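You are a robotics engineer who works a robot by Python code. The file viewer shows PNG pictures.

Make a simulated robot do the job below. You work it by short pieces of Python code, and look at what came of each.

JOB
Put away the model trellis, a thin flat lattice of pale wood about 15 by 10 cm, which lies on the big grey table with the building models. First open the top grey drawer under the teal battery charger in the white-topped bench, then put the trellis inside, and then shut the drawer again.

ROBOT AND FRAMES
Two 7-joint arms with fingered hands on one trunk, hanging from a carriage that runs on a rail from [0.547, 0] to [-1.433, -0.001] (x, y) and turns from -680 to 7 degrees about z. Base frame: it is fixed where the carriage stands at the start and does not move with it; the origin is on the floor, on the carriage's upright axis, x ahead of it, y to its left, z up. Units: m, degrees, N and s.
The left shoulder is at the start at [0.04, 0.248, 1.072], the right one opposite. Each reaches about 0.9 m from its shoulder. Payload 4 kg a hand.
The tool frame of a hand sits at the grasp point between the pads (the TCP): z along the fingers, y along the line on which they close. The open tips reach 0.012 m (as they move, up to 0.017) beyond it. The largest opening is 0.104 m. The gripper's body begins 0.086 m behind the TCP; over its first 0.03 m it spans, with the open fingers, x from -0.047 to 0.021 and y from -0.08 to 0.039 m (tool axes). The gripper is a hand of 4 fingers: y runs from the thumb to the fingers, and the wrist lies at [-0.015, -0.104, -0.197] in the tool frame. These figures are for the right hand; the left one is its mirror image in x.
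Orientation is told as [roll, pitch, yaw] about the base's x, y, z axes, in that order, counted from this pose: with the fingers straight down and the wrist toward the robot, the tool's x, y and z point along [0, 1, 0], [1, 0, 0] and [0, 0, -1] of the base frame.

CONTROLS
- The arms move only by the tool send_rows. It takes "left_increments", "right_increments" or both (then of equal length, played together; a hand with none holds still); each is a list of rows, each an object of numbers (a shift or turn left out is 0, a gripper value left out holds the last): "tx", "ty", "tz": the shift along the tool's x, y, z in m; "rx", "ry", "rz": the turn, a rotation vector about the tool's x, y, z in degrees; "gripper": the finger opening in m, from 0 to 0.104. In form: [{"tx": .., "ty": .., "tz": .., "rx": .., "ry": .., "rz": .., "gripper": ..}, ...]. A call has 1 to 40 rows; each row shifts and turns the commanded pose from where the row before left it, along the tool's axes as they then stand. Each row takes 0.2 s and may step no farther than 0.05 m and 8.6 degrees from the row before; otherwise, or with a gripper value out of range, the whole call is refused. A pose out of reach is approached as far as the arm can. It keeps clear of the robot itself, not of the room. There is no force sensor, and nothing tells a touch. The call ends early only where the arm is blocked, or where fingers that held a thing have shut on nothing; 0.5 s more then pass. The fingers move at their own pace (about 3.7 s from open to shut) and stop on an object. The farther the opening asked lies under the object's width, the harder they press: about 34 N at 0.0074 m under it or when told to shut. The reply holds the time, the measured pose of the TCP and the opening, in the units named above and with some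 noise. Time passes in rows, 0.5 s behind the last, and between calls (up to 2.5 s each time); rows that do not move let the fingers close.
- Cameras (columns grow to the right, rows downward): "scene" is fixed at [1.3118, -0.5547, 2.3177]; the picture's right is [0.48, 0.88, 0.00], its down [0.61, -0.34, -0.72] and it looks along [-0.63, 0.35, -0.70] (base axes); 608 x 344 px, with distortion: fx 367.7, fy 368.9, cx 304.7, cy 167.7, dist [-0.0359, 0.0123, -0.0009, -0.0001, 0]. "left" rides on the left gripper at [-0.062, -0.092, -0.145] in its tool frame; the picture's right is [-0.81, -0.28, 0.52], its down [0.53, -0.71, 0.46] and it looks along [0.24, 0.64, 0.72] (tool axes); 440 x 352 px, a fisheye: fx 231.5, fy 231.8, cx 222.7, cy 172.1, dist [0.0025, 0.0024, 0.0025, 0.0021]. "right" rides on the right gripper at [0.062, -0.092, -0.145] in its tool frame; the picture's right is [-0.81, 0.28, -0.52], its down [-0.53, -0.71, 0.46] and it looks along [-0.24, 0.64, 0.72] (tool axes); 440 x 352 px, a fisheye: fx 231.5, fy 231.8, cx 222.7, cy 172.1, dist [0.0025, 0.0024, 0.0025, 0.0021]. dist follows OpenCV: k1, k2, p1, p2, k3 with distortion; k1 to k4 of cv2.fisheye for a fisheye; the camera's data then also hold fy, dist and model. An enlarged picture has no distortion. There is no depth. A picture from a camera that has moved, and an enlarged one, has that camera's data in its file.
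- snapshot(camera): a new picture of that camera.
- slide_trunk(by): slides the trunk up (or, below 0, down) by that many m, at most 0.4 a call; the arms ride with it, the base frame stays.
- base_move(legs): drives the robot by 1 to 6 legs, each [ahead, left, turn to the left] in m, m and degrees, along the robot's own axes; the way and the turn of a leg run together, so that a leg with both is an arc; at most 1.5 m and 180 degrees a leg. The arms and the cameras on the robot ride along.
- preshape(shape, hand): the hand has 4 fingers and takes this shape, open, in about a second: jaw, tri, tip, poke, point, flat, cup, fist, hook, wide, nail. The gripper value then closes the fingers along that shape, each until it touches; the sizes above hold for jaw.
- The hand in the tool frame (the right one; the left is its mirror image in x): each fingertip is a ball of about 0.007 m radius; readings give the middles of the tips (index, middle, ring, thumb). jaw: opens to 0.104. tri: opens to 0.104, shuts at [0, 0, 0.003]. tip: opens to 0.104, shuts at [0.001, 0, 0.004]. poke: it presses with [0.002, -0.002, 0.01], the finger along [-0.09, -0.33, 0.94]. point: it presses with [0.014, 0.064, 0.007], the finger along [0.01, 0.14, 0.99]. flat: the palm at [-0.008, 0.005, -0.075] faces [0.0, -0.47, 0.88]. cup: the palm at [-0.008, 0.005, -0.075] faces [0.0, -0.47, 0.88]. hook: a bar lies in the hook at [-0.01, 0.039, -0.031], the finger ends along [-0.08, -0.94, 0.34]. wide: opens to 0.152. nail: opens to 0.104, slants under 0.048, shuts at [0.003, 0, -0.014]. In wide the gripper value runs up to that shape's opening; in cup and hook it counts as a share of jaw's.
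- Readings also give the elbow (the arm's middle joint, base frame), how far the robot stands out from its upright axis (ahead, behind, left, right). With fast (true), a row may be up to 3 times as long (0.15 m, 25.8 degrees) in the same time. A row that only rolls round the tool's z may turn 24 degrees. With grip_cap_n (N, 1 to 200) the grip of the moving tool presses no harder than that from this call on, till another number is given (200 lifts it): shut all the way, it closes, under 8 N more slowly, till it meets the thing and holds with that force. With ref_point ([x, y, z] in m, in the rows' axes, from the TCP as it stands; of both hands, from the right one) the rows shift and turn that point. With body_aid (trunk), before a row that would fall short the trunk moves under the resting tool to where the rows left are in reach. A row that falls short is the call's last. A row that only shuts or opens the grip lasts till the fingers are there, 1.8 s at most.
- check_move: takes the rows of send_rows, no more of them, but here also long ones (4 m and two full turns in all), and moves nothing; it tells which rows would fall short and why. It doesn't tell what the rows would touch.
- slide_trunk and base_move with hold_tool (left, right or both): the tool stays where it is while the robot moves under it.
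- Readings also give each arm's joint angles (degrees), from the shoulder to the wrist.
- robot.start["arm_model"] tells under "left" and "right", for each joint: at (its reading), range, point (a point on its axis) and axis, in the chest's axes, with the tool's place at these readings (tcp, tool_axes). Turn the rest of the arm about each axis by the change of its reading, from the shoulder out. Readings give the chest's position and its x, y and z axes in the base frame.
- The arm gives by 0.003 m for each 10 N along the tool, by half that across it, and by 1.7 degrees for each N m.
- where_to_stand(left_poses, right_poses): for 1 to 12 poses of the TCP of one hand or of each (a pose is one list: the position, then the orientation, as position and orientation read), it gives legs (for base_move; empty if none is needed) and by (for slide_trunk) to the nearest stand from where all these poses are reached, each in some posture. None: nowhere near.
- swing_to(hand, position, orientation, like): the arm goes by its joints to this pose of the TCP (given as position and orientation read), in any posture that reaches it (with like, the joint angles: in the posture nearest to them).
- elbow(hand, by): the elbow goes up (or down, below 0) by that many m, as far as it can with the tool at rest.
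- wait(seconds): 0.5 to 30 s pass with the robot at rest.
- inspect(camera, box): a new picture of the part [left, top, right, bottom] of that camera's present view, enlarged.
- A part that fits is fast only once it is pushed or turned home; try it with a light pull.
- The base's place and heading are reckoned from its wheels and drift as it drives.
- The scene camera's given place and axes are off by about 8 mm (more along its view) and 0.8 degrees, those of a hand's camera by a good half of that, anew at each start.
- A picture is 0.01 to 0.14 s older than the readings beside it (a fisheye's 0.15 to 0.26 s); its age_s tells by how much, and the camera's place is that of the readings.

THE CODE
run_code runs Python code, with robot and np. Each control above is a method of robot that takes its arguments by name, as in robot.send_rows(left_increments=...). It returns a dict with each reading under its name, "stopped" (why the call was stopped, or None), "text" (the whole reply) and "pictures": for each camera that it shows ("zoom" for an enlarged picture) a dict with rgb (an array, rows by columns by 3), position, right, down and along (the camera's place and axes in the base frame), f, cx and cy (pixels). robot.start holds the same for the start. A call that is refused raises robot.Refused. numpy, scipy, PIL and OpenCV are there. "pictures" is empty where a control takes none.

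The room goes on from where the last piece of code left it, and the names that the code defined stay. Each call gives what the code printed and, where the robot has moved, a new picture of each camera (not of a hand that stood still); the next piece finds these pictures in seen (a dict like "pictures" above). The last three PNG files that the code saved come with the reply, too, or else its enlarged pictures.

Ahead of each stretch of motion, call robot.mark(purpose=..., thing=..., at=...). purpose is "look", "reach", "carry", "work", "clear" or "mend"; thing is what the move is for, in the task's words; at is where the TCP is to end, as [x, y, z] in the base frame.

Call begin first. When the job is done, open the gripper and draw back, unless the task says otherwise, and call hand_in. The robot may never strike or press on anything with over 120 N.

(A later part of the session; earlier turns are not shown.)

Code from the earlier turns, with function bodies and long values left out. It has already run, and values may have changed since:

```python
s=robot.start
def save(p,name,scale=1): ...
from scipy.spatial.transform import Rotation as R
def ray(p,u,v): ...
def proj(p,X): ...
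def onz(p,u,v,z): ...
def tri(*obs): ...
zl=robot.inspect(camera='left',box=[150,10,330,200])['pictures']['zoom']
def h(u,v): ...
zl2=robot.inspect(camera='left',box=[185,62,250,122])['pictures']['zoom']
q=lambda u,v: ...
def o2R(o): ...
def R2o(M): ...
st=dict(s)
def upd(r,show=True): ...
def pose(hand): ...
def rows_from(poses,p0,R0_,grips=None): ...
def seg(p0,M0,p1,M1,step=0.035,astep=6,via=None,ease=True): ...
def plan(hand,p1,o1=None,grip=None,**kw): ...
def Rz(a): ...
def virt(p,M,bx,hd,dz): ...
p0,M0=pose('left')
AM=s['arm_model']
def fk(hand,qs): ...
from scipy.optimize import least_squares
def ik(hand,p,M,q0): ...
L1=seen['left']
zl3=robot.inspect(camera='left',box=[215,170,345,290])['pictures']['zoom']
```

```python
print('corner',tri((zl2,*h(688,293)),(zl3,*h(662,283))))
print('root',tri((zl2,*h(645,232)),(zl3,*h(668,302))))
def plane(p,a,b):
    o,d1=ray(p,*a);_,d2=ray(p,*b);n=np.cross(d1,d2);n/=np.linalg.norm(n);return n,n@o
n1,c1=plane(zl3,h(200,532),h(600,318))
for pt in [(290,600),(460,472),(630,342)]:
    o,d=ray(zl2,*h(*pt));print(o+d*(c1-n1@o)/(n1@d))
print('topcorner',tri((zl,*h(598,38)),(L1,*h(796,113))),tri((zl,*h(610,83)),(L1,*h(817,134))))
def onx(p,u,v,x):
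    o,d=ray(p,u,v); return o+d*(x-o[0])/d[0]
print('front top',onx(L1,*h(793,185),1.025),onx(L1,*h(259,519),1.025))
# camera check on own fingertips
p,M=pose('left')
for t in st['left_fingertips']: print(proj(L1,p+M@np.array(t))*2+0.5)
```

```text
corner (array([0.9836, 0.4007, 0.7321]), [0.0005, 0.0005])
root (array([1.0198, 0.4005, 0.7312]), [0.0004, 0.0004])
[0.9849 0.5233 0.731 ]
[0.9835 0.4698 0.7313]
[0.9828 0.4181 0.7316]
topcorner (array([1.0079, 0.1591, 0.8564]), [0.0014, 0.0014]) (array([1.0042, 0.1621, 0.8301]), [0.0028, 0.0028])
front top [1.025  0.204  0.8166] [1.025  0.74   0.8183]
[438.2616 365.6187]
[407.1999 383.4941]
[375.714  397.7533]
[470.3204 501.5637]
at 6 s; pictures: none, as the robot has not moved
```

```python
def brief(r,hand='left'):
    upd(r,False)
    print('stopped:',r['stopped'])
    for k in ('time_s',hand+'_position',hand+'_orientation',hand+'_grip_width',hand+'_shape',hand+'_fingertips',hand+'_joint angles',hand+'_elbow','robot x, y, heading','chest position'):
        if k in r: print(k,r[k])
    return r
robot.mark(purpose='reach',thing='handle of the top grey drawer',at=[0.986,0.464,0.731])
rows=plan('left',[0.986,0.464,0.7308],[0,-75,0],grip=0.036,step=0.02)
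rows+=[dict(gripper=0.0),{}]
r=brief(robot.send_rows(left_increments=rows));print(r['text'][-300:])
save(robot.inspect(camera='left',box=[150,140,310,290])['pictures']['zoom'],'a.png',2)
```

```text
stopped: None
time_s 10.3
left_position [0.9827, 0.4667, 0.7333]
left_orientation [1.2, -75.4, -0.8]
left_grip_width 0.0024
left_shape jaw
left_fingertips [[-0.01, 0.0055, 0.0019], [0.0118, 0.007, 0.0017], [0.0263, 0.0003, -0.0027], [0.0, 0.0077, -0.0037]]
left_joint angles [16.2, 7.5, 56.0, 64.9, 121.1, -50.1, -126.1]
left_elbow [0.4987, 0.2699, 0.7729]
robot x, y, heading [0.28, -0.0003, -15.0]
chest position [0.2767, 0.0009, 1.072]
about the tool's z of: [340.0, -310.0]
trunk travel left (down, up): [-0.194, 0.569]
robot x, y, heading: [0.28, -0.0003, -15.0]
stands out: [0.656, 0.094, 0.669, 0.318]
chest position: [0.2767, 0.0009, 1.072]
chest axes: [[0.9662, -0.2579, -0.0007], [0.2579, 0.9662, 0.0004], [0.0005, -0.0006, 1.0]]
at 10 s; pictures: scene, left, a.png
```

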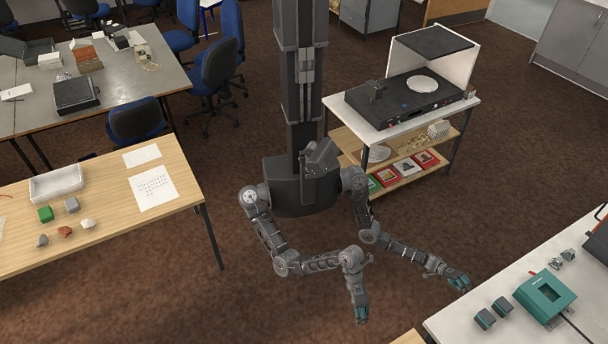

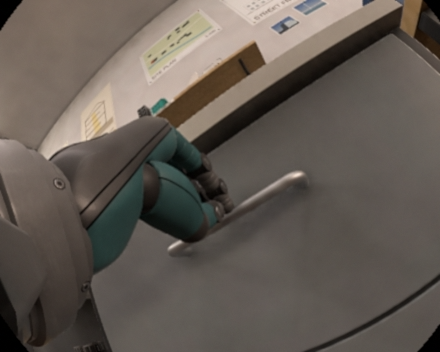

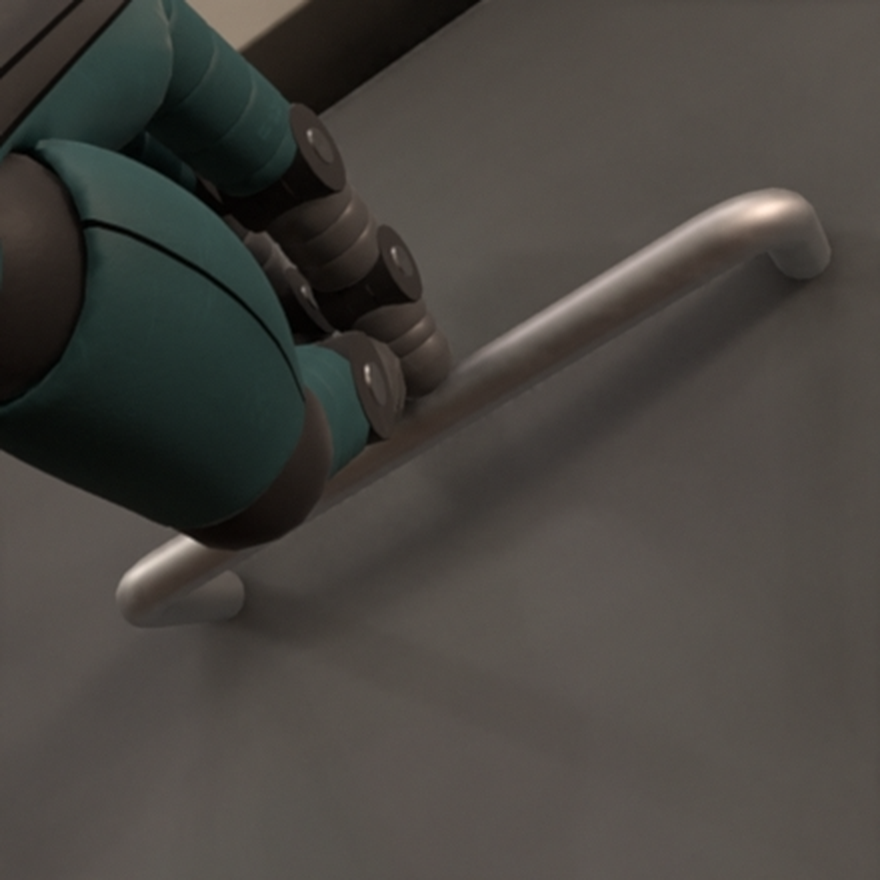

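```python
zl4=robot.inspect(camera='left',box=[150,140,310,290])['pictures']['zoom']
print(zl4['position'])
print('cornerR',tri((zl2,*h(688,293)),(zl3,*h(662,283)),(zl4,*h(778,205))))
print('rootR',tri((zl2,*h(645,232)),(zl3,*h(668,302)),(zl4,*h(803,253))))
print('rootL',tri((zl2,*h(215,567)),(zl4,*h(222,596))))
print('cornerL',tri((zl2,*h(243,632)),(zl4,*h(128,606))))
n1,c1=plane(zl4,h(190,567),h(700,252))
for pt in [(290,600),(460,472),(630,342)]:
    o,d=ray(zl2,*h(*pt));print(o+d*(c1-n1@o)/(n1@d))
for x in (1.015,1.02,1.025,1.03): 
    a,b=onx(zl4,*h(803,253),x),onx(zl4,*h(222,596),x); a2,b2=onx(zl2,*h(645,232),x),onx(zl2,*h(215,567),x);print(x,a,b,b[1]-a[1],b2[1]-a2[1])
p,M=pose('left')
for t in st['left_fingertips']: print(p+M@np.array(t),proj(zl4,p+M@np.array(t))*2+0.5)
print('f',zl4['f'])
```

```text
[0.8199 0.4033 0.6816]
cornerR (array([0.9853, 0.4001, 0.7314]), [0.0003, 0.0013, 0.0013])
rootR (array([1.0198, 0.4001, 0.7312]), [0.0001, 0.0008, 0.0008])
rootL (array([1.0238, 0.5367, 0.7306]), [0.0027, 0.0027])
cornerL (array([0.9924, 0.5365, 0.7298]), [0.0032, 0.0032])
[0.9872 0.5236 0.7297]
[0.9857 0.47   0.73  ]
[0.9848 0.4181 0.7304]
1.015 [1.015  0.3993 0.7301] [1.015  0.5282 0.7294] 0.12890833877155938 0.13723619161898626
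1.02 [1.02   0.3992 0.7313] [1.02   0.5314 0.7307] 0.13221198661296285 0.1382433558023049
1.025 [1.025  0.3991 0.7326] [1.025  0.5346 0.7319] 0.13551563445436615 0.13925051998562332
1.03 [1.03   0.399  0.7338] [1.03   0.5378 0.7331] 0.13881928229576962 0.14025768416894197
[0.986  0.4567 0.7381] [439.1288 357.9643]
[0.986  0.4785 0.7397] [329.9974 414.2443]
[0.98   0.493  0.7344] [254.6702 482.2102]
[0.9811 0.4666 0.7417] [368.0727 365.3217]
f 554.5
at 10 s; pictures: 029_zoom.png
```

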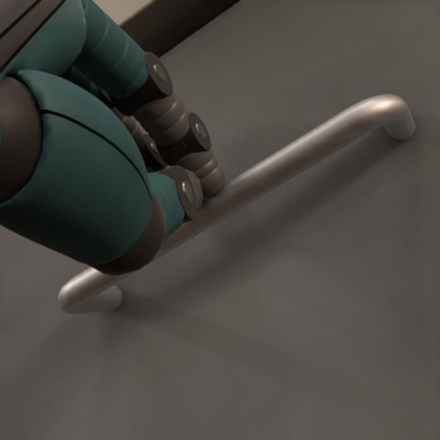

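```python
robot.mark(purpose='mend',thing='handle of the top grey drawer',at=[1.0,0.464,0.7275])
MH=o2R([0,-75,0])
rows=[dict(gripper=0.034)]+rows_from(seg([0.986,0.464,0.7308],MH,[1.0,0.464,0.7275],MH,step=0.008),np.array([0.986,0.464,0.7308]),MH)
r=brief(robot.send_rows(left_increments=rows))
zl5=robot.inspect(camera='left',box=[150,140,310,290])['pictures']['zoom'];save(zl5,'a.png',2)
p,M=pose('left')
for t in st['left_fingertips']: print(p+M@np.array(t),proj(zl5,p+M@np.array(t))*2+0.5)
```

```text
stopped: None
time_s 12.4
left_position [1.0004, 0.4639, 0.7265]
left_orientation [0.6, -75.1, -0.4]
left_grip_width 0.0355
left_shape jaw
left_fingertips [[-0.0061, 0.0242, 0.0038], [0.0103, 0.0242, 0.0043], [0.0279, 0.0244, 0.0003], [0.0007, -0.0251, 0.003]]
left_joint angles [19.0, 9.1, 56.1, 59.6, 121.0, -50.9, -128.4]
left_elbow [0.516, 0.2721, 0.7771]
robot x, y, heading [0.28, -0.0003, -15.1]
chest position [0.2772, -0.0012, 1.0712]
[1.0103 0.4578 0.7489] [390.3276 279.6874]
[1.0107 0.4742 0.7488] [318.3736 327.4831]
[1.0069 0.4918 0.7501] [228.9762 367.2172]
[0.9968 0.4647 0.7015] [440.2725 553.2584]
at 12 s; pictures: scene, left, a.png
```

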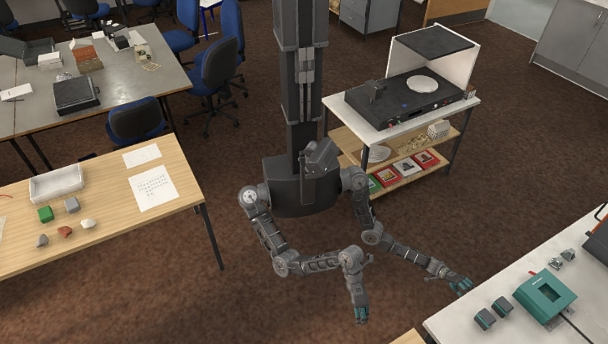

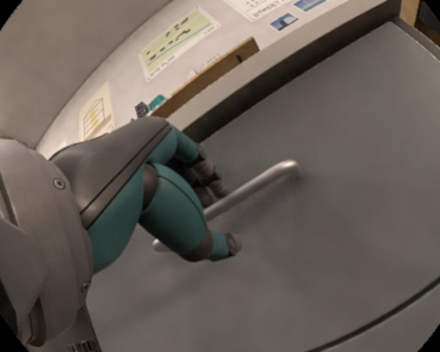

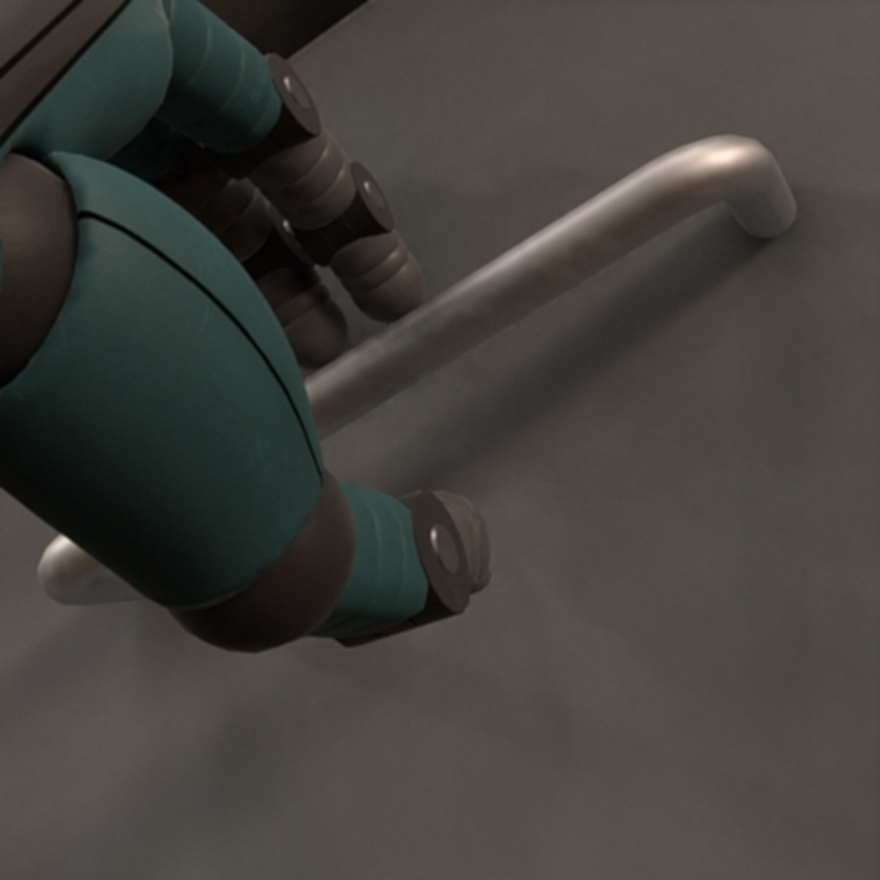

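```python
r=brief(robot.send_rows(left_increments=[dict(gripper=0.0)],grip_cap_n=25))
save(robot.inspect(camera='left',box=[150,140,310,290])['pictures']['zoom'],'a.png',2)
```

```text
stopped: None
time_s 14.3
left_position [1.0009, 0.4645, 0.7274]
left_orientation [0.7, -75.1, -0.7]
left_grip_width 0.0
left_shape jaw
left_fingertips [[-0.0055, 0.0054, 0.0038], [0.01, 0.0015, 0.0029], [0.0276, 0.005, 0.0003], [-0.0001, -0.0062, 0.0028]]
left_joint angles [19.1, 9.2, 56.0, 59.6, 120.9, -50.9, -128.4]
left_elbow [0.516, 0.2721, 0.7771]
robot x, y, heading [0.28, -0.0003, -15.1]
chest position [0.2776, -0.001, 1.0712]
at 14 s; pictures: scene, left, a.png
```

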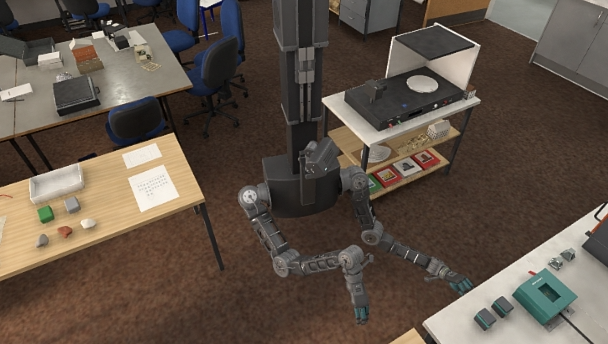

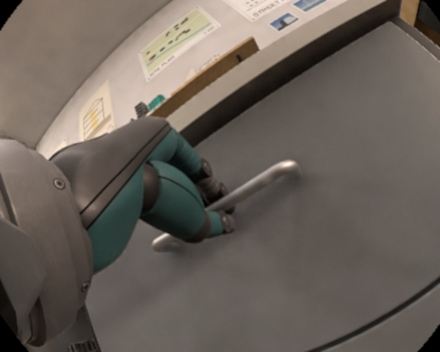

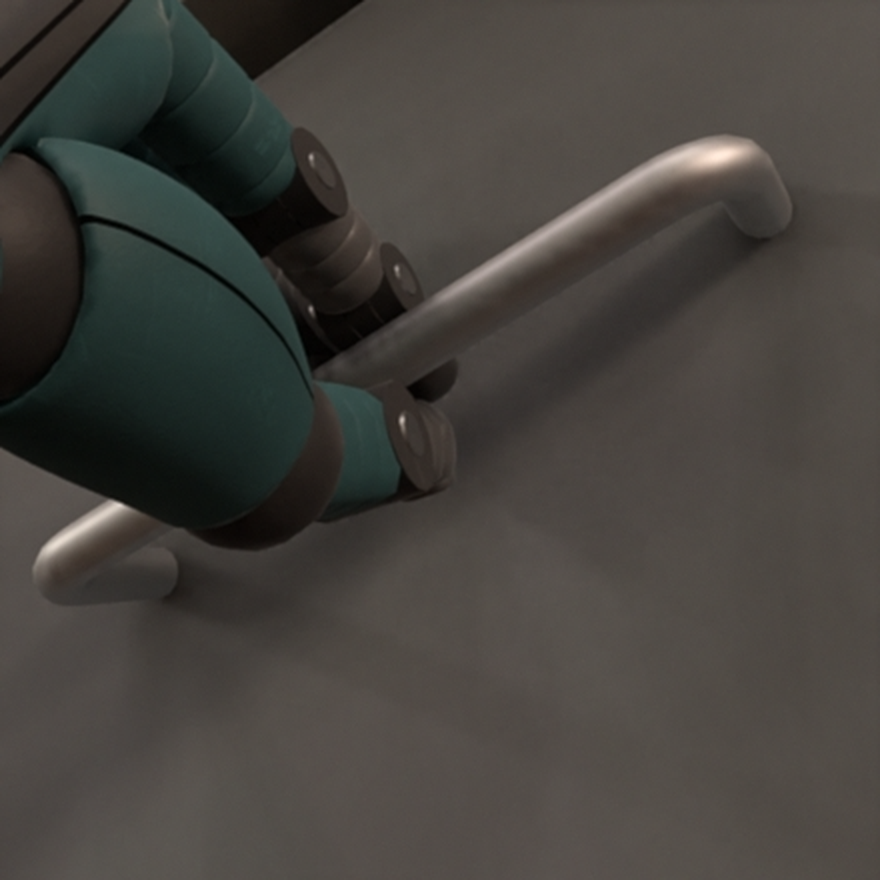

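```python
robot.mark(purpose='work',thing='top grey drawer',at=[0.66,0.464,0.7275])
p,M=pose('left')
rows=rows_from(seg(p,M,p+[-0.17,0,0],M,step=0.022),p,M)
r=brief(robot.send_rows(left_increments=rows,grip_cap_n=34))
save(robot.inspect(camera='left',box=[150,140,310,290])['pictures']['zoom'],'a.png',1)
Z6=robot.inspect(camera='scene',box=[380,200,600,344])['pictures']['zoom'];save(Z6,'b.png',2)
```

```text
stopped: None
time_s 17.0
left_position [0.8314, 0.4638, 0.7261]
left_orientation [0.4, -75.1, -0.4]
left_grip_width 0.0
left_shape jaw
left_fingertips [[-0.0063, 0.0028, 0.004], [0.0118, -0.0034, 0.0012], [0.0279, 0.0015, -0.0013], [0.0003, -0.0036, 0.0012]]
left_joint angles [-9.8, -1.0, 53.6, 89.5, 135.7, -48.3, -123.0]
left_elbow [0.3481, 0.2579, 0.75]
robot x, y, heading [0.28, -0.0003, -15.0]
chest position [0.2771, -0.0001, 1.0725]
at 17 s; pictures: scene, left, a.png, b.png
```

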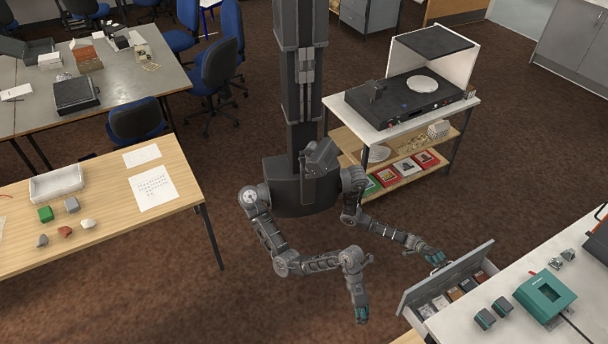

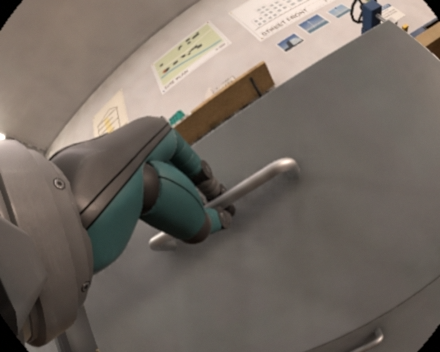

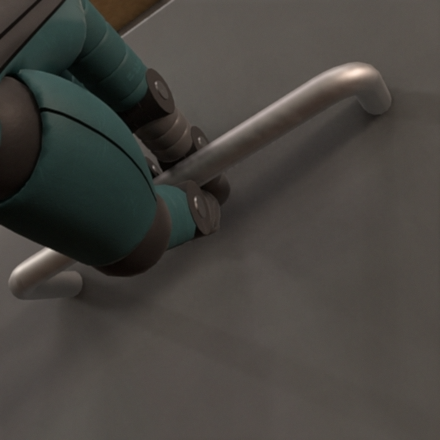

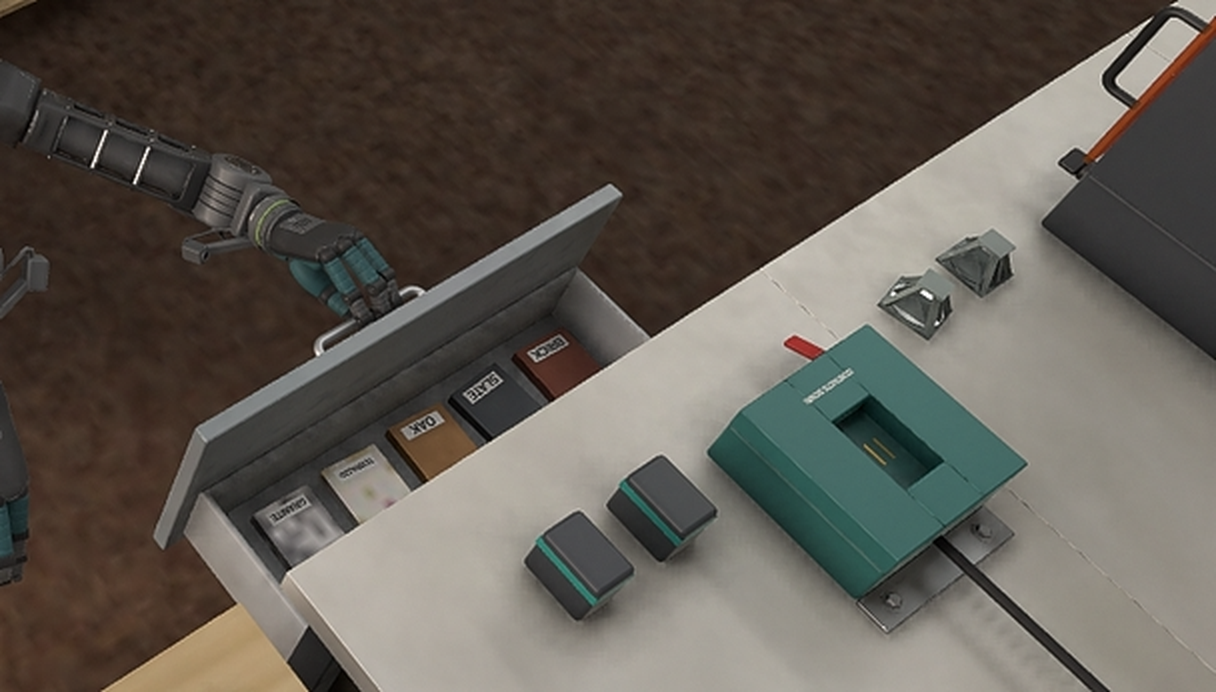

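```python
p,M=pose('left')
rows=rows_from(seg(p,M,p+[-0.16,0,0.0005],M,step=0.018),p,M)
print(robot.check_move(left_increments=rows)['text'])
r=brief(robot.send_rows(left_increments=rows))
save(robot.inspect(camera='left',box=[150,140,310,290])['pictures']['zoom'],'a.png',1)
Z6=robot.inspect(camera='scene',box=[340,200,560,344])['pictures']['zoom'];save(Z6,'b.png',2)
```

```text
every row is in reach
left fingertips at the last pose, as now bent (base frame): [[0.675, 0.458, 0.729], [0.67, 0.476, 0.724], [0.669, 0.492, 0.729], [0.67, 0.464, 0.724]]
stopped: None
time_s 19.8
left_position [0.6718, 0.4656, 0.7257]
left_orientation [0.4, -75.1, -0.2]
left_grip_width 0.0
left_shape jaw
left_fingertips [[-0.0063, 0.0028, 0.004], [0.0104, -0.0028, 0.0008], [0.027, 0.0012, -0.0002], [-0.0005, -0.0034, 0.0012]]
left_joint angles [-38.9, -4.4, 48.0, 101.8, 163.5, -52.8, -135.3]
left_elbow [0.1977, 0.2745, 0.8063]
robot x, y, heading [0.28, -0.0003, -15.1]
chest position [0.277, -0.0004, 1.0721]
at 20 s; pictures: scene, left, a.png, b.png
```

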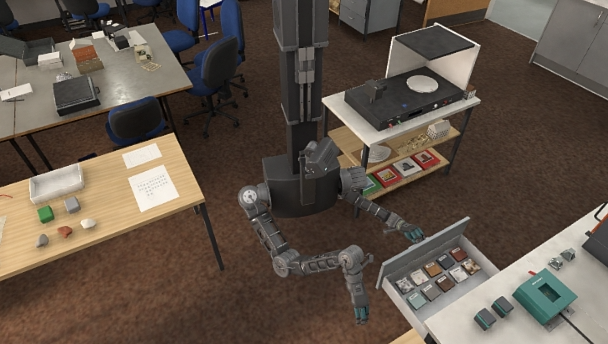

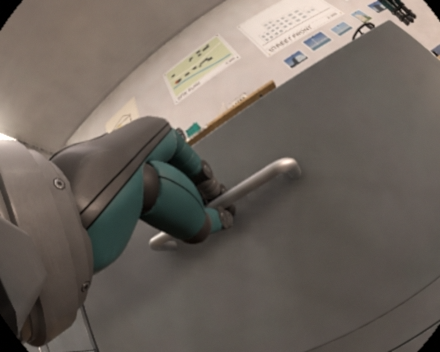

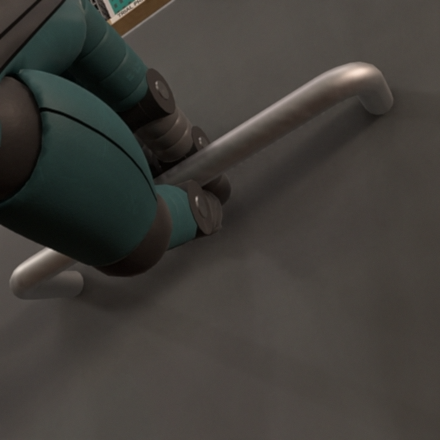

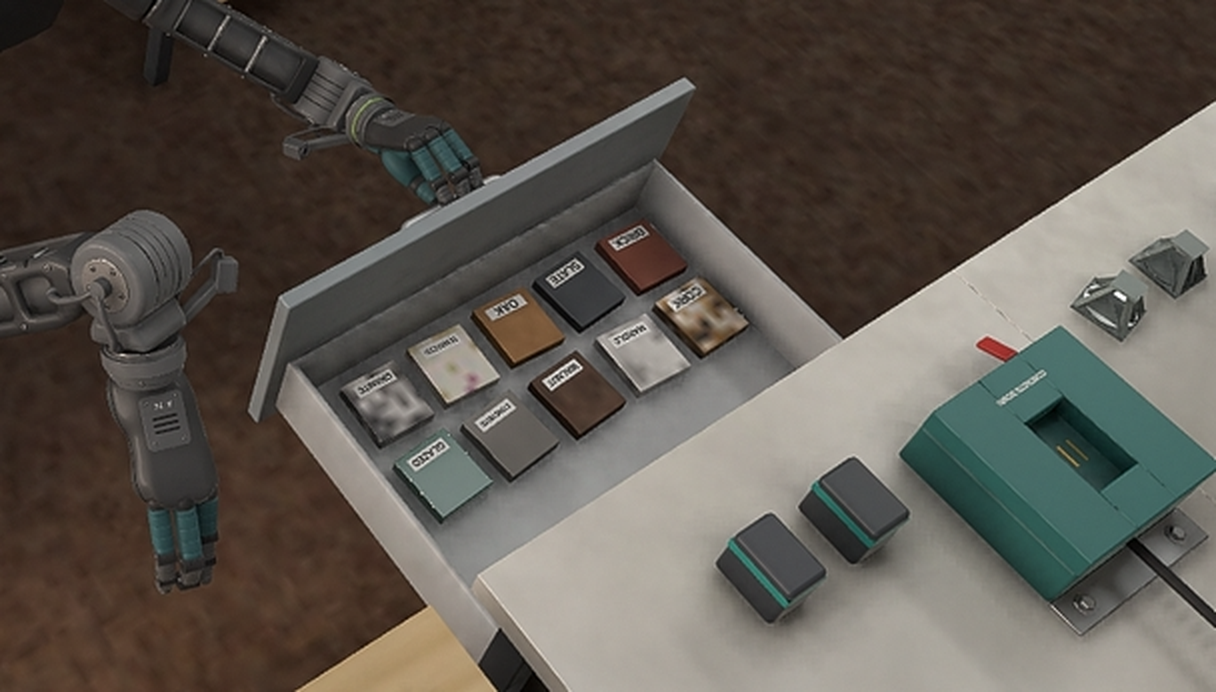

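```python
print('front top inner', onz(Z6,*h(292,306),0.817),onz(Z6,*h(695,87),0.817),'outer',onz(Z6,*h(280,296),0.817),onz(Z6,*h(685,78),0.817))
print('bench corner',onz(Z6,*h(476,575),0.858),onz(Z6,*h(1213,103),0.858))
xi=onz(Z6,*h(292,306),0.817)[0]
print('front bottom',onx(Z6,*h(259,421),xi))
print('box top',onx(Z6,*h(287,363),xi),onx(Z6,*h(657,160),xi))
print('floor corner',onx(Z6,*h(638,207),xi+0.008),onx(Z6,*h(638,207),xi+0.002))
for z in (0.60,0.62): print(z,[onz(Z6,*h(*a),z) for a in [(441,523),(512,487),(704,358),(745,331),(790,368),(638,207)]])
p,M=pose('left')
print(robot.check_move(left_increments=rows_from(seg(p,M,p+[-0.09,0,0],M,step=0.012),p,M))['text'])
Z7=robot.inspect(camera='scene',box=[430,210,510,290])['pictures']['zoom'];save(Z7,'b.png',2)
```

```text
front top inner [0.7015 0.2061 0.817 ] [0.6988 0.7601 0.817 ] outer [0.6869 0.2026 0.817 ] [0.6845 0.76   0.817 ]
bench corner [0.9993 0.1621 0.858 ] [0.9952 1.1865 0.858 ]
front bottom [0.7015 0.206  0.585 ]
box top [0.7015 0.2234 0.6923] [0.7015 0.7521 0.6908]
floor corner [0.7095 0.7457 0.6119] [0.7035 0.7587 0.5949]
0.6 [array([0.8863, 0.2941, 0.6   ]), array([0.8925, 0.3842, 0.6   ]), array([0.8833, 0.6718, 0.6   ]), array([0.8817, 0.7371, 0.6   ]), array([0.9373, 0.7447, 0.6   ]), array([0.7053, 0.7548, 0.6   ])]
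0.62 [array([0.8913, 0.2842, 0.62  ]), array([0.8974, 0.3733, 0.62  ]), array([0.8883, 0.6575, 0.62  ]), array([0.8867, 0.7221, 0.62  ]), array([0.9417, 0.7296, 0.62  ]), array([0.7124, 0.7396, 0.62  ])]
every row is in reach
left fingertips at the last pose, as now bent (base frame): [[0.585, 0.458, 0.729], [0.58, 0.474, 0.724], [0.579, 0.491, 0.729], [0.58, 0.464, 0.723]]
at 20 s; pictures: scene, b.png
```

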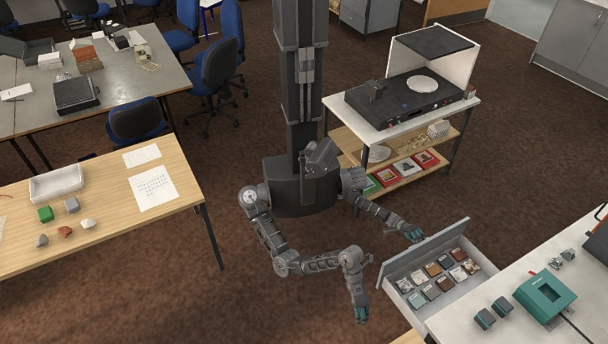

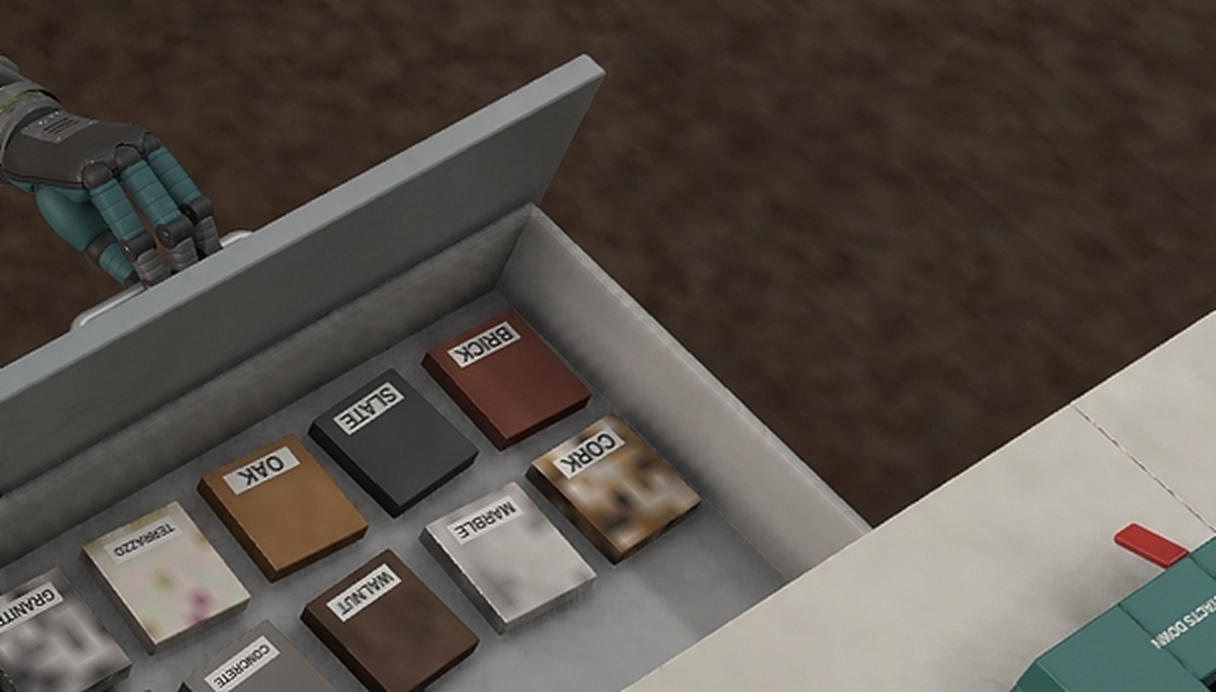

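```python
robot.mark(purpose='work',thing='top grey drawer',at=[0.612,0.465,0.726])
p,M=pose('left')
rows=rows_from(seg(p,M,p+[-0.06,0,0.0005],M,step=0.007,ease=False),p,M)
r=brief(robot.send_rows(left_increments=rows,grip_cap_n=15))
save(robot.inspect(camera='left',box=[150,140,310,290])['pictures']['zoom'],'a.png',1)
Z6=robot.inspect(camera='scene',box=[330,190,550,334])['pictures']['zoom'];save(Z6,'b.png',2)
```

```text
stopped: None
time_s 22.0
left_position [0.6366, 0.4638, 0.7286]
left_orientation [0.4, -75.5, -0.6]
left_grip_width 0.0
left_shape jaw
left_fingertips [[-0.0099, 0.0064, 0.0059], [0.0112, 0.0032, 0.0052], [0.0274, 0.006, 0.0023], [-0.0008, -0.0074, 0.0031]]
left_joint angles [-42.6, -8.7, 50.5, 103.0, 163.0, -58.1, -133.4]
left_elbow [0.1775, 0.2597, 0.8186]
robot x, y, heading [0.2802, -0.0003, -15.1]
chest position [0.2849, 0.0001, 1.0718]
at 22 s; pictures: scene, right, left, a.png, b.png
```

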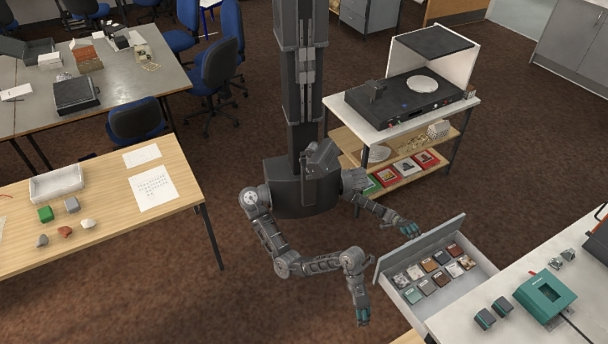

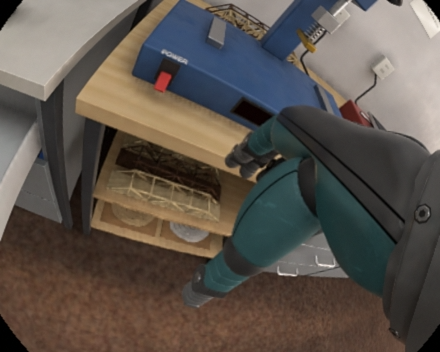

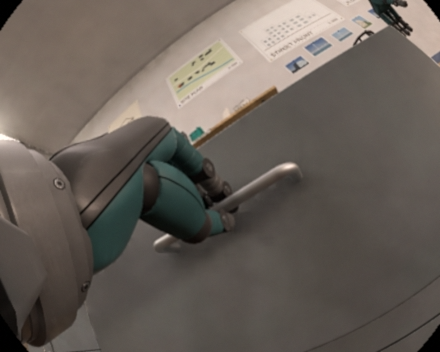

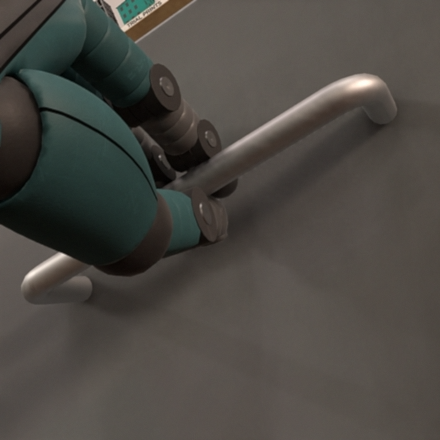

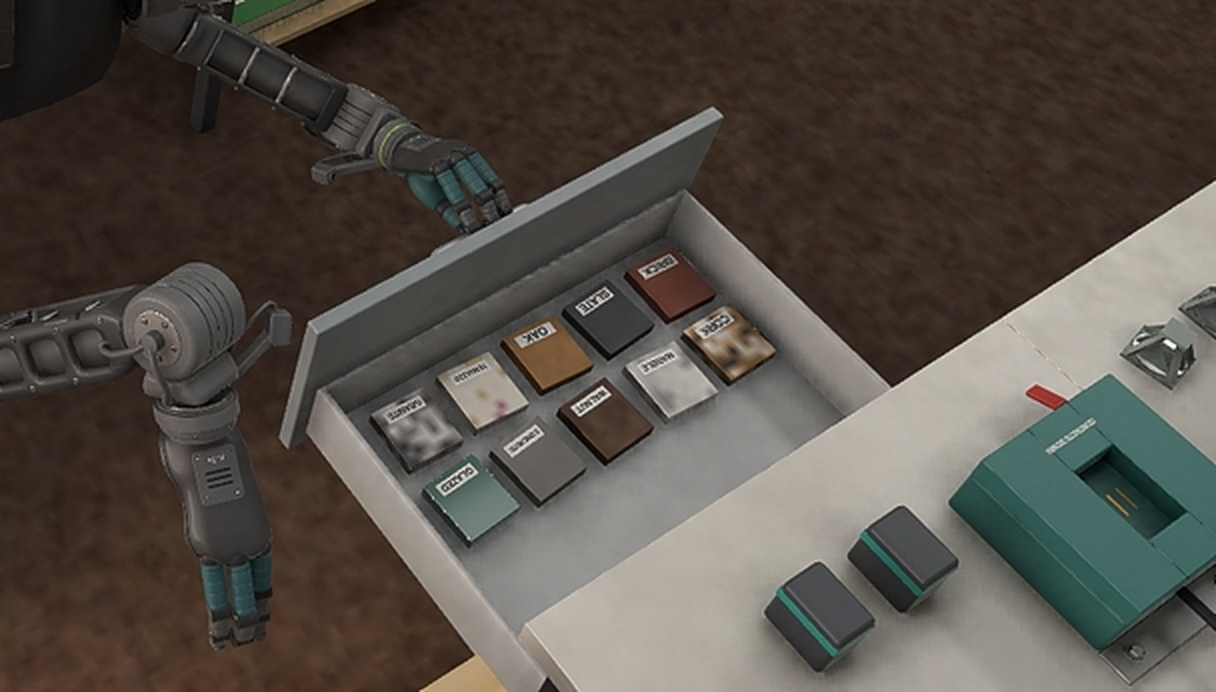

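```python
robot.mark(purpose='clear',thing='handle of the top grey drawer',at=[0.36,0.464,0.728])
p,M=pose('left')
rows=rows_from(seg(p,M,p+[0.024,0,0],M,step=0.008,ease=False),p,M)+[dict(gripper=0.04)]
r=brief(robot.send_rows(left_increments=rows))
save(robot.inspect(camera='left',box=[150,140,310,290])['pictures']['zoom'],'a.png',1)
```

```text
stopped: None
time_s 24.1
left_position [0.634, 0.4638, 0.7259]
left_orientation [0.6, -75.0, -0.4]
left_grip_width 0.0407
left_shape jaw
left_fingertips [[-0.0065, 0.0264, 0.0039], [0.0113, 0.0272, 0.005], [0.0283, 0.0279, -0.0001], [-0.0003, -0.0277, 0.0034]]
left_joint angles [-42.1, -8.2, 50.1, 103.1, 163.1, -56.9, -134.0]
left_elbow [0.177, 0.2586, 0.8163]
robot x, y, heading [0.28, -0.0003, -15.1]
chest position [0.2774, -0.0013, 1.0726]
at 24 s; pictures: scene, right, left, a.png
```

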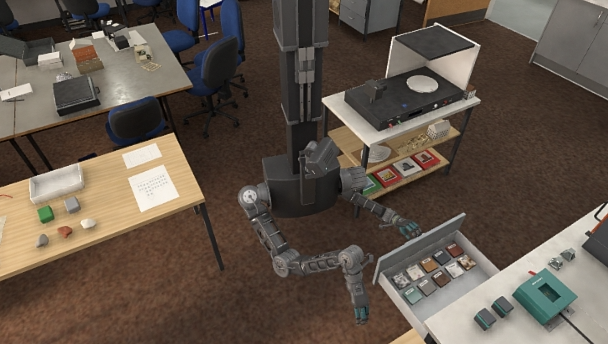

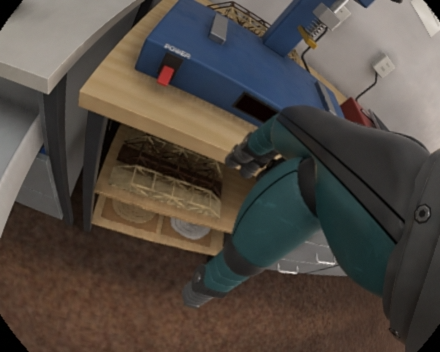

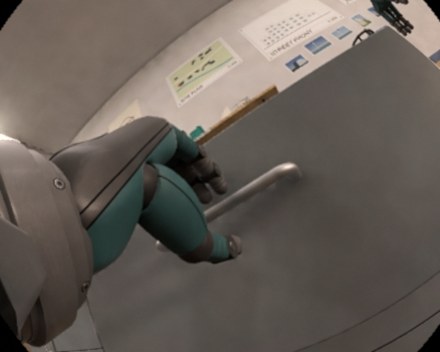

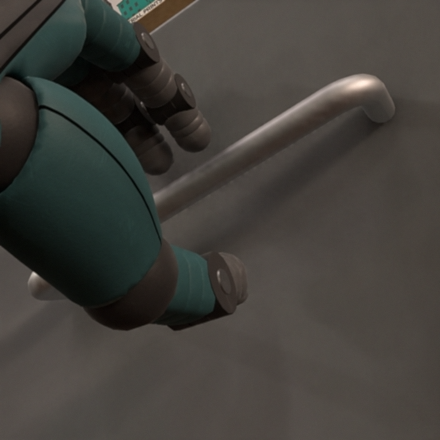

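```python
def leg(x,hd):
    bx,by,h0=st['robot x, y, heading']
    d=Rz(-h0)@np.array([x-bx,0,0]);return [float(d[0]),float(d[1]),float(hd-h0)]
robot.mark(purpose='clear',thing='handle of the top grey drawer',at=[0.30,0.464,0.726])
r=brief(robot.base_move(legs=[leg(-0.05,-15.1)]))
robot.mark(purpose='reach',thing='model trellis',at=[-1.89,-0.324,0.73])
if r['stopped'] is None:
    r=brief(robot.slide_trunk(by=0.2))
    def r2w(p,yaw=0):
        bx,by,h0=st['robot x, y, heading'];return Rz(h0)@np.array(p)+[bx,by,0],o2R([0,0,h0+yaw])
    pt,Mt=r2w([0.50,0.30,1.10],25)
    rows=plan('left',pt,Mt,step=0.045,astep=7)
    print(pt,len(rows),robot.check_move(left_increments=rows)['text'])
    p0,M0=pose('left');qq=np.array(st['left_joint angles']);bx,by,h0=st['robot x, y, heading'];cz=st['chest position'][2]
    for x,Y in seg(p0,M0,pt,Mt,step=0.06):
        a,B=virt(x,Y,bx,h0,cz);qq,e=ik('left',a,B,qq);print(qq.round(),round(e,2),fk('left',qq)[2][3]+[0,0,cz])
```

```text
stopped: None
time_s 26.9
left_position [0.3034, 0.4642, 0.7261]
left_orientation [0.6, -75.2, -0.3]
left_grip_width 0.0407
left_shape jaw
left_fingertips [[-0.0065, 0.0264, 0.0039], [0.0116, 0.0267, 0.0037], [0.0283, 0.0279, -0.0001], [-0.0003, -0.0277, 0.0034]]
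left_joint angles [-42.1, -8.2, 50.1, 103.1, 163.1, -56.9, -134.0]
left_elbow [-0.1541, 0.2591, 0.8174]
robot x, y, heading [-0.0509, -0.002, -14.8]
chest position [-0.0528, -0.0002, 1.0711]
stopped: None
time_s 29.9
left_position [0.3022, 0.4645, 0.9253]
left_orientation [0.6, -75.1, -0.2]
left_grip_width 0.0407
left_shape jaw
left_fingertips [[-0.0065, 0.0264, 0.0039], [0.0116, 0.0267, 0.0037], [0.0283, 0.0279, -0.0001], [-0.0003, -0.0277, 0.0034]]
left_joint angles [-42.1, -8.2, 50.0, 103.1, 163.2, -56.9, -134.1]
left_elbow [-0.1537, 0.2621, 1.0161]
robot x, y, heading [-0.0511, -0.002, -14.8]
chest position [-0.0526, 0.0011, 1.2704]
[0.5089 0.1603 1.1   ] 15 left hand would fall short: row 7, 8, 9, 10, 11, 12, 13, 14, 15 (row 7: joint 4 at its end (1 is at the shoulder); short by 0.022 m and 4.0 degrees; another posture of the arm reaches the last pose; with body_aid the robot looks for a place from which the rows are in reach)
left fingertips at the last pose, as now bent (base frame): [[0.537, 0.16, 1.098], [0.534, 0.176, 1.098], [0.532, 0.193, 1.102], [0.481, 0.156, 1.099]]
[ -44.   -9.   49.  108.  162.  -52. -133.] 0.0 [-0.1702  0.2188  1.0231]
[ -46.  -10.   47.  113.  160.  -46. -132.] 0.0 [-0.1778  0.2141  1.0304]
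[ -48.  -10.   45.  119.  158.  -38. -130.] 0.0 [-0.187   0.2123  1.0394]
[ -51.   -9.   41.  125.  156.  -29. -128.] 0.0 [-0.198   0.2171  1.05  ]
[ -55.   -6.   38.  131.  154.  -18. -126.] 0.0 [-0.2103  0.2332  1.0622]
[ -58.    0.   34.  138.  154.   -5. -125.] 0.0 [-0.2204  0.2658  1.0752]
[ -59.    9.   31.  143.  157.   10. -124.] 0.15 [-0.22    0.3139  1.0851]
[ -58.   23.   28.  143.  154.   23. -114.] 2.39 [-0.1959  0.3861  1.0927]
[ -57.   42.   28.  143.  160.   39. -106.] 4.03 [-0.1415  0.4743  1.1213]
[-65.  68.  32. 143. 163.  57. -86.] 4.91 [-0.0449  0.5554  1.202 ]
[-65.  77.  30. 143. 163.  64. -79.] 6.81 [0.0011 0.5684 1.2228]
[  -0.   -2.    8.  143.  163.   89. -171.] 3.49 [0.0697 0.2423 0.9459]
[   5.   -1.    6.  143.  163.   98. -171.] 2.1 [0.1002 0.2461 0.9501]
[  13.   -0.    5.  138.  163.  105. -171.] 1.47 [0.1417 0.2492 0.9608]
[  19.   -0.    4.  134.  163.  111. -171.] 0.93 [0.174  0.2494 0.9733]
[  23.   -1.    4.  130.  163.  114. -171.] 0.52 [0.1968 0.2475 0.9847]
[  26.   -2.    4.  127.  163.  114. -171.] 1.24 [0.2075 0.2411 0.9909]
at 30 s; pictures: scene, right, left
```

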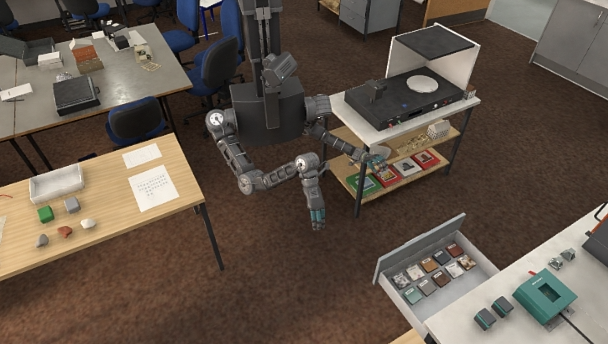

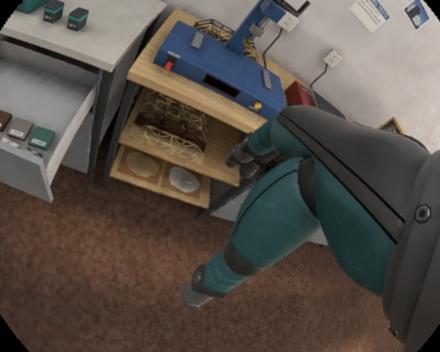

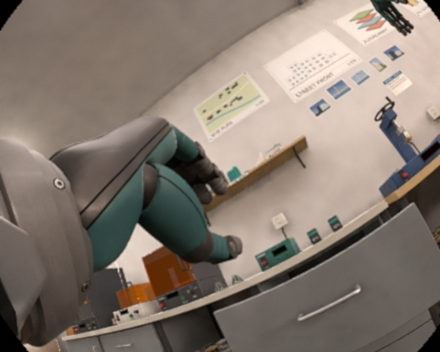

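```python
R2=seen['right'];L2=seen['left']
zr2=robot.inspect(camera='right',box=[0,30,130,200])['pictures']['zoom'];save(zr2,'a.png',2)
cz=st['chest position'][2]
qc=np.array(st['left_joint angles'])
for yaw in (25,-55):
  for seed in ([10,50,0,100,70,-90,0],[30,20,0,100,30,-100,0],[10,80,0,100,90,-70,0]):
    qt,e=ik('left',np.array([0.50,0.32,1.10-cz]),o2R([0,0,yaw]),np.array(seed,float))
    qg,e2=ik('left',np.array([0.57,0.324,0.72-cz]),o2R([0,0,yaw]),qt)
    print(yaw,qt.round(),round(e,2),fk('left',qt)[2][3]+[0,0,cz],'|',qg.round(),round(e2,2),fk('left',qg)[2][3]+[0,0,cz])
qt,e=ik('left',np.array([0.50,0.32,1.10-cz]),o2R([0,0,25]),np.array([10,50,0,100,70,-90,0.]))
for u in np.linspace(0,1,9):
    a,B,P=fk('left',qc+(qt-qc)*u);print(r2w(a+[0,0,cz])[0],r2w(P[3]+[0,0,cz])[0])
```

```text
25 [  30.   41.  -12.  126.   27. -113.   49.] 0.0 [0.1883 0.458  1.0697] | [ 15.  29. -29.  80.   2. -57.  56.] 0.0 [0.1396 0.3929 0.9958]
25 [  29.   38.  -10.  126.   24. -114.   45.] 0.0 [0.1909 0.4433 1.0573] | [ 13.  27. -26.  80.   1. -57.  53.] 0.0 [0.1355 0.3834 0.9896]
25 [  36.   54.  -23.  126.   38. -106.   60.] 0.0 [0.1788 0.5048 1.125 ] | [ 21.  36. -42.  80.   7. -56.  65.] 0.0 [0.158  0.4232 1.022 ]
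-55 [ 29.  48.  -3. 109.  79. -95. -27.] 0.0 [0.1724 0.4897 1.096 ] | [ 24.  28. -17.  58.  68. -61. -70.] 0.0 [0.1846 0.3922 1.0162]
-55 [  31.   27.   10.  109.   61. -114.  -34.] 0.0 [0.2119 0.4008 1.0393] | [ 22.  18.   1.  58.  52. -69. -75.] 0.0 [0.1856 0.3485 0.9966]
-55 [ 33.  62. -15. 109.  89. -83. -26.] 0.0 [0.1526 0.5301 1.1515] | [ 27.  34. -30.  58.  78. -55. -68.] 0.0 [0.1895 0.4162 1.0344]
[0.3042 0.4621 0.9246] [-0.151   0.2575  1.0164]
[0.3797 0.3275 0.961 ] [-0.1     0.2774  0.9858]
[0.4044 0.2132 0.99  ] [-0.0438  0.2954  0.966 ]
[0.4036 0.1357 1.002 ] [0.0146 0.3121 0.9577]
[0.4019 0.0979 1.002 ] [0.0725 0.3279 0.961 ]
[0.4135 0.0925 1.0022] [0.1271 0.3434 0.9753]
[0.4405 0.1093 1.0144] [0.1758 0.3592 0.9995]
[0.4773 0.14   1.0458] [0.2166 0.3755 1.0317]
[0.5141 0.1797 1.1   ] [0.2479 0.3927 1.0697]
at 30 s; pictures: a.png
```

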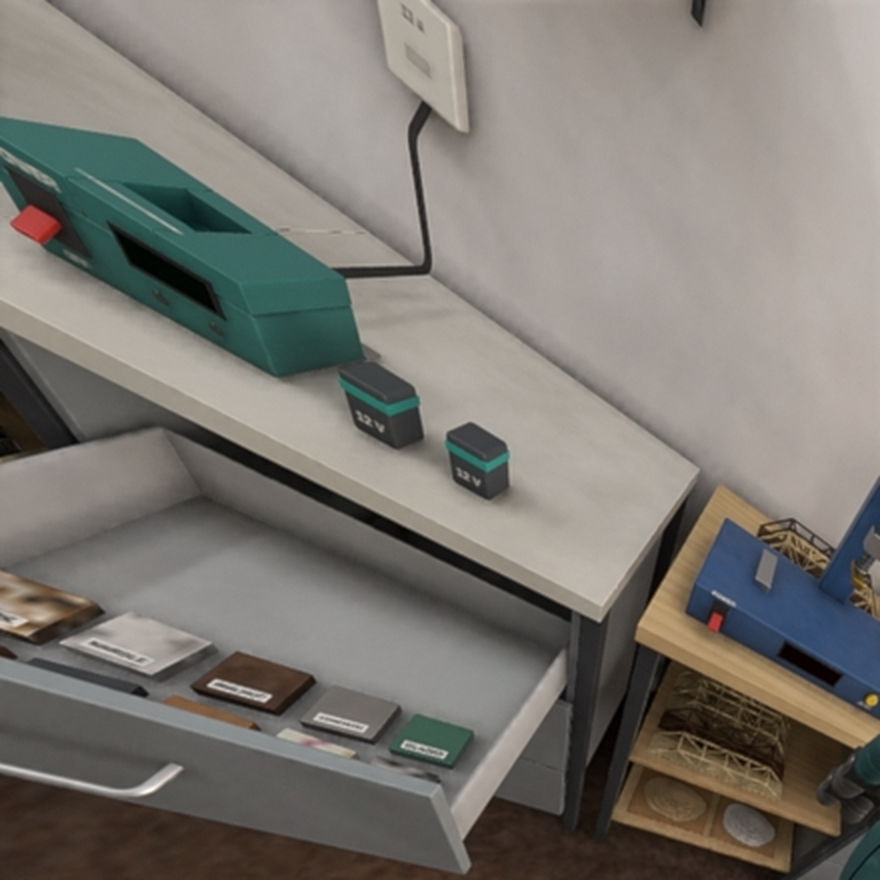

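```python
print('drawer back',onz(zr2,*h(201,496),0.607),onz(zr2,*h(162,428),0.691))
qt,e=ik('left',np.array([0.52,0.36,1.10-cz]),o2R([0,0,25]),np.array([30,60,-20,110,50,-90,50.]))
print(qt,e)
pt,Mt=r2w([0.52,0.36,1.10],25)
try:
    r=brief(robot.swing_to(hand='left',position=[float(v) for v in pt],orientation=[float(v) for v in R2o(Mt)],like=[float(v) for v in qt]))
    print(r['text'])
except robot.Refused as ex: print('refused',ex)
```

```text
drawer back [1.1281 0.7446 0.607 ] [1.1345 0.7481 0.691 ]
[ 35.8721  59.5791 -22.1923 120.7053  42.1058 -98.845   56.7244] 0.0005644704718718448
stopped: None
time_s 34.4
left_position [0.5441, 0.2136, 1.1004]
left_orientation [-0.1, 0.1, 10.1]
left_grip_width 0.0407
left_shape jaw
left_fingertips [[-0.0065, 0.0264, 0.0039], [0.0116, 0.0267, 0.0037], [0.0283, 0.0279, -0.0001], [-0.0003, -0.0277, 0.0034]]
left_joint angles [35.4, 58.5, -21.7, 120.5, 41.3, -99.2, 56.2]
left_elbow [0.2396, 0.4553, 1.1424]
robot x, y, heading [-0.0511, -0.002, -14.8]
chest position [-0.0525, 0.001, 1.2708]
time_s: 34.4
left_position: [0.5441, 0.2136, 1.1004]
left_orientation: [-0.1, 0.1, 10.1]
left_grip_width: 0.0407
left_shape: jaw
left_fingertips: [[-0.0065, 0.0264, 0.0039], [0.0116, 0.0267, 0.0037], [0.0283, 0.0279, -0.0001], [-0.0003, -0.0277, 0.0034]]
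left_joint angles: [35.4, 58.5, -21.7, 120.5, 41.3, -99.2, 56.2]
left_elbow: [0.2396, 0.4553, 1.1424]
right_position: [0.531, -0.0685, 1.1477]
right_orientation: [0.0, 0.1, -14.9]
right_grip_width: 0.1039
right_shape: jaw
right_fingertips: [[0.0053, 0.0576, 0.003], [-0.0111, 0.0589, 0.0045], [-0.0281, 0.0596, 0.0003], [0.0006, -0.0596, 0.0013]]
right_joint angles: [55.1, -16.1, -34.9, 84.0, -2.3, -107.9, 37.2]
right_elbow: [0.2088, -0.215, 1.1184]
trunk travel left (down, up): [-0.394, 0.369]
robot x, y, heading: [-0.0511, -0.002, -14.8]
stands out: [0.657, 0.094, 0.602, 0.318]
chest position: [-0.0525, 0.001, 1.2708]
chest axes: [[0.9669, -0.2551, 0.0001], [0.2551, 0.9669, -0.0001], [-0.0001, 0.0001, 1.0]]
at 34 s; pictures: scene, left
```

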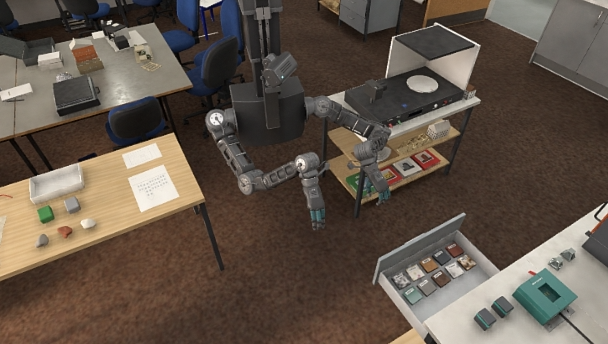

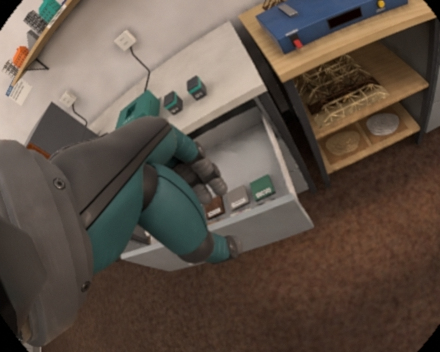

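```python
L3=seen['left']
zl6=robot.inspect(camera='left',box=[170,60,340,240])['pictures']['zoom']
r=brief(robot.base_move(legs=[leg(-0.68,-180)]));print(r['text'][:200])
```

```text
stopped: None
time_s 41.6
left_position [-0.6292, -0.3633, 1.0993]
left_orientation [-0.1, 0.1, -154.6]
left_grip_width 0.0407
left_shape jaw
left_fingertips [[-0.0065, 0.0264, 0.0039], [0.0116, 0.0267, 0.0037], [0.0283, 0.0279, -0.0001], [-0.0003, -0.0277, 0.0034]]
left_joint angles [35.5, 58.4, -21.7, 120.3, 41.3, -99.2, 56.0]
left_elbow [-0.2753, -0.5191, 1.1444]
robot x, y, heading [-0.1126, 0.0014, -179.3]
chest position [-0.1103, 0.0, 1.2727]
time_s: 41.6
left_position: [-0.6292, -0.3633, 1.0993]
left_orientation: [-0.1, 0.1, -154.6]
left_grip_width: 0.0407
left_shape: jaw
left_fingertips: [[-0.0065, 0.0264, 0.0039], [0.0116, 0.0267, 0.003
at 42 s; pictures: scene, right, left, 062_zoom.png
```

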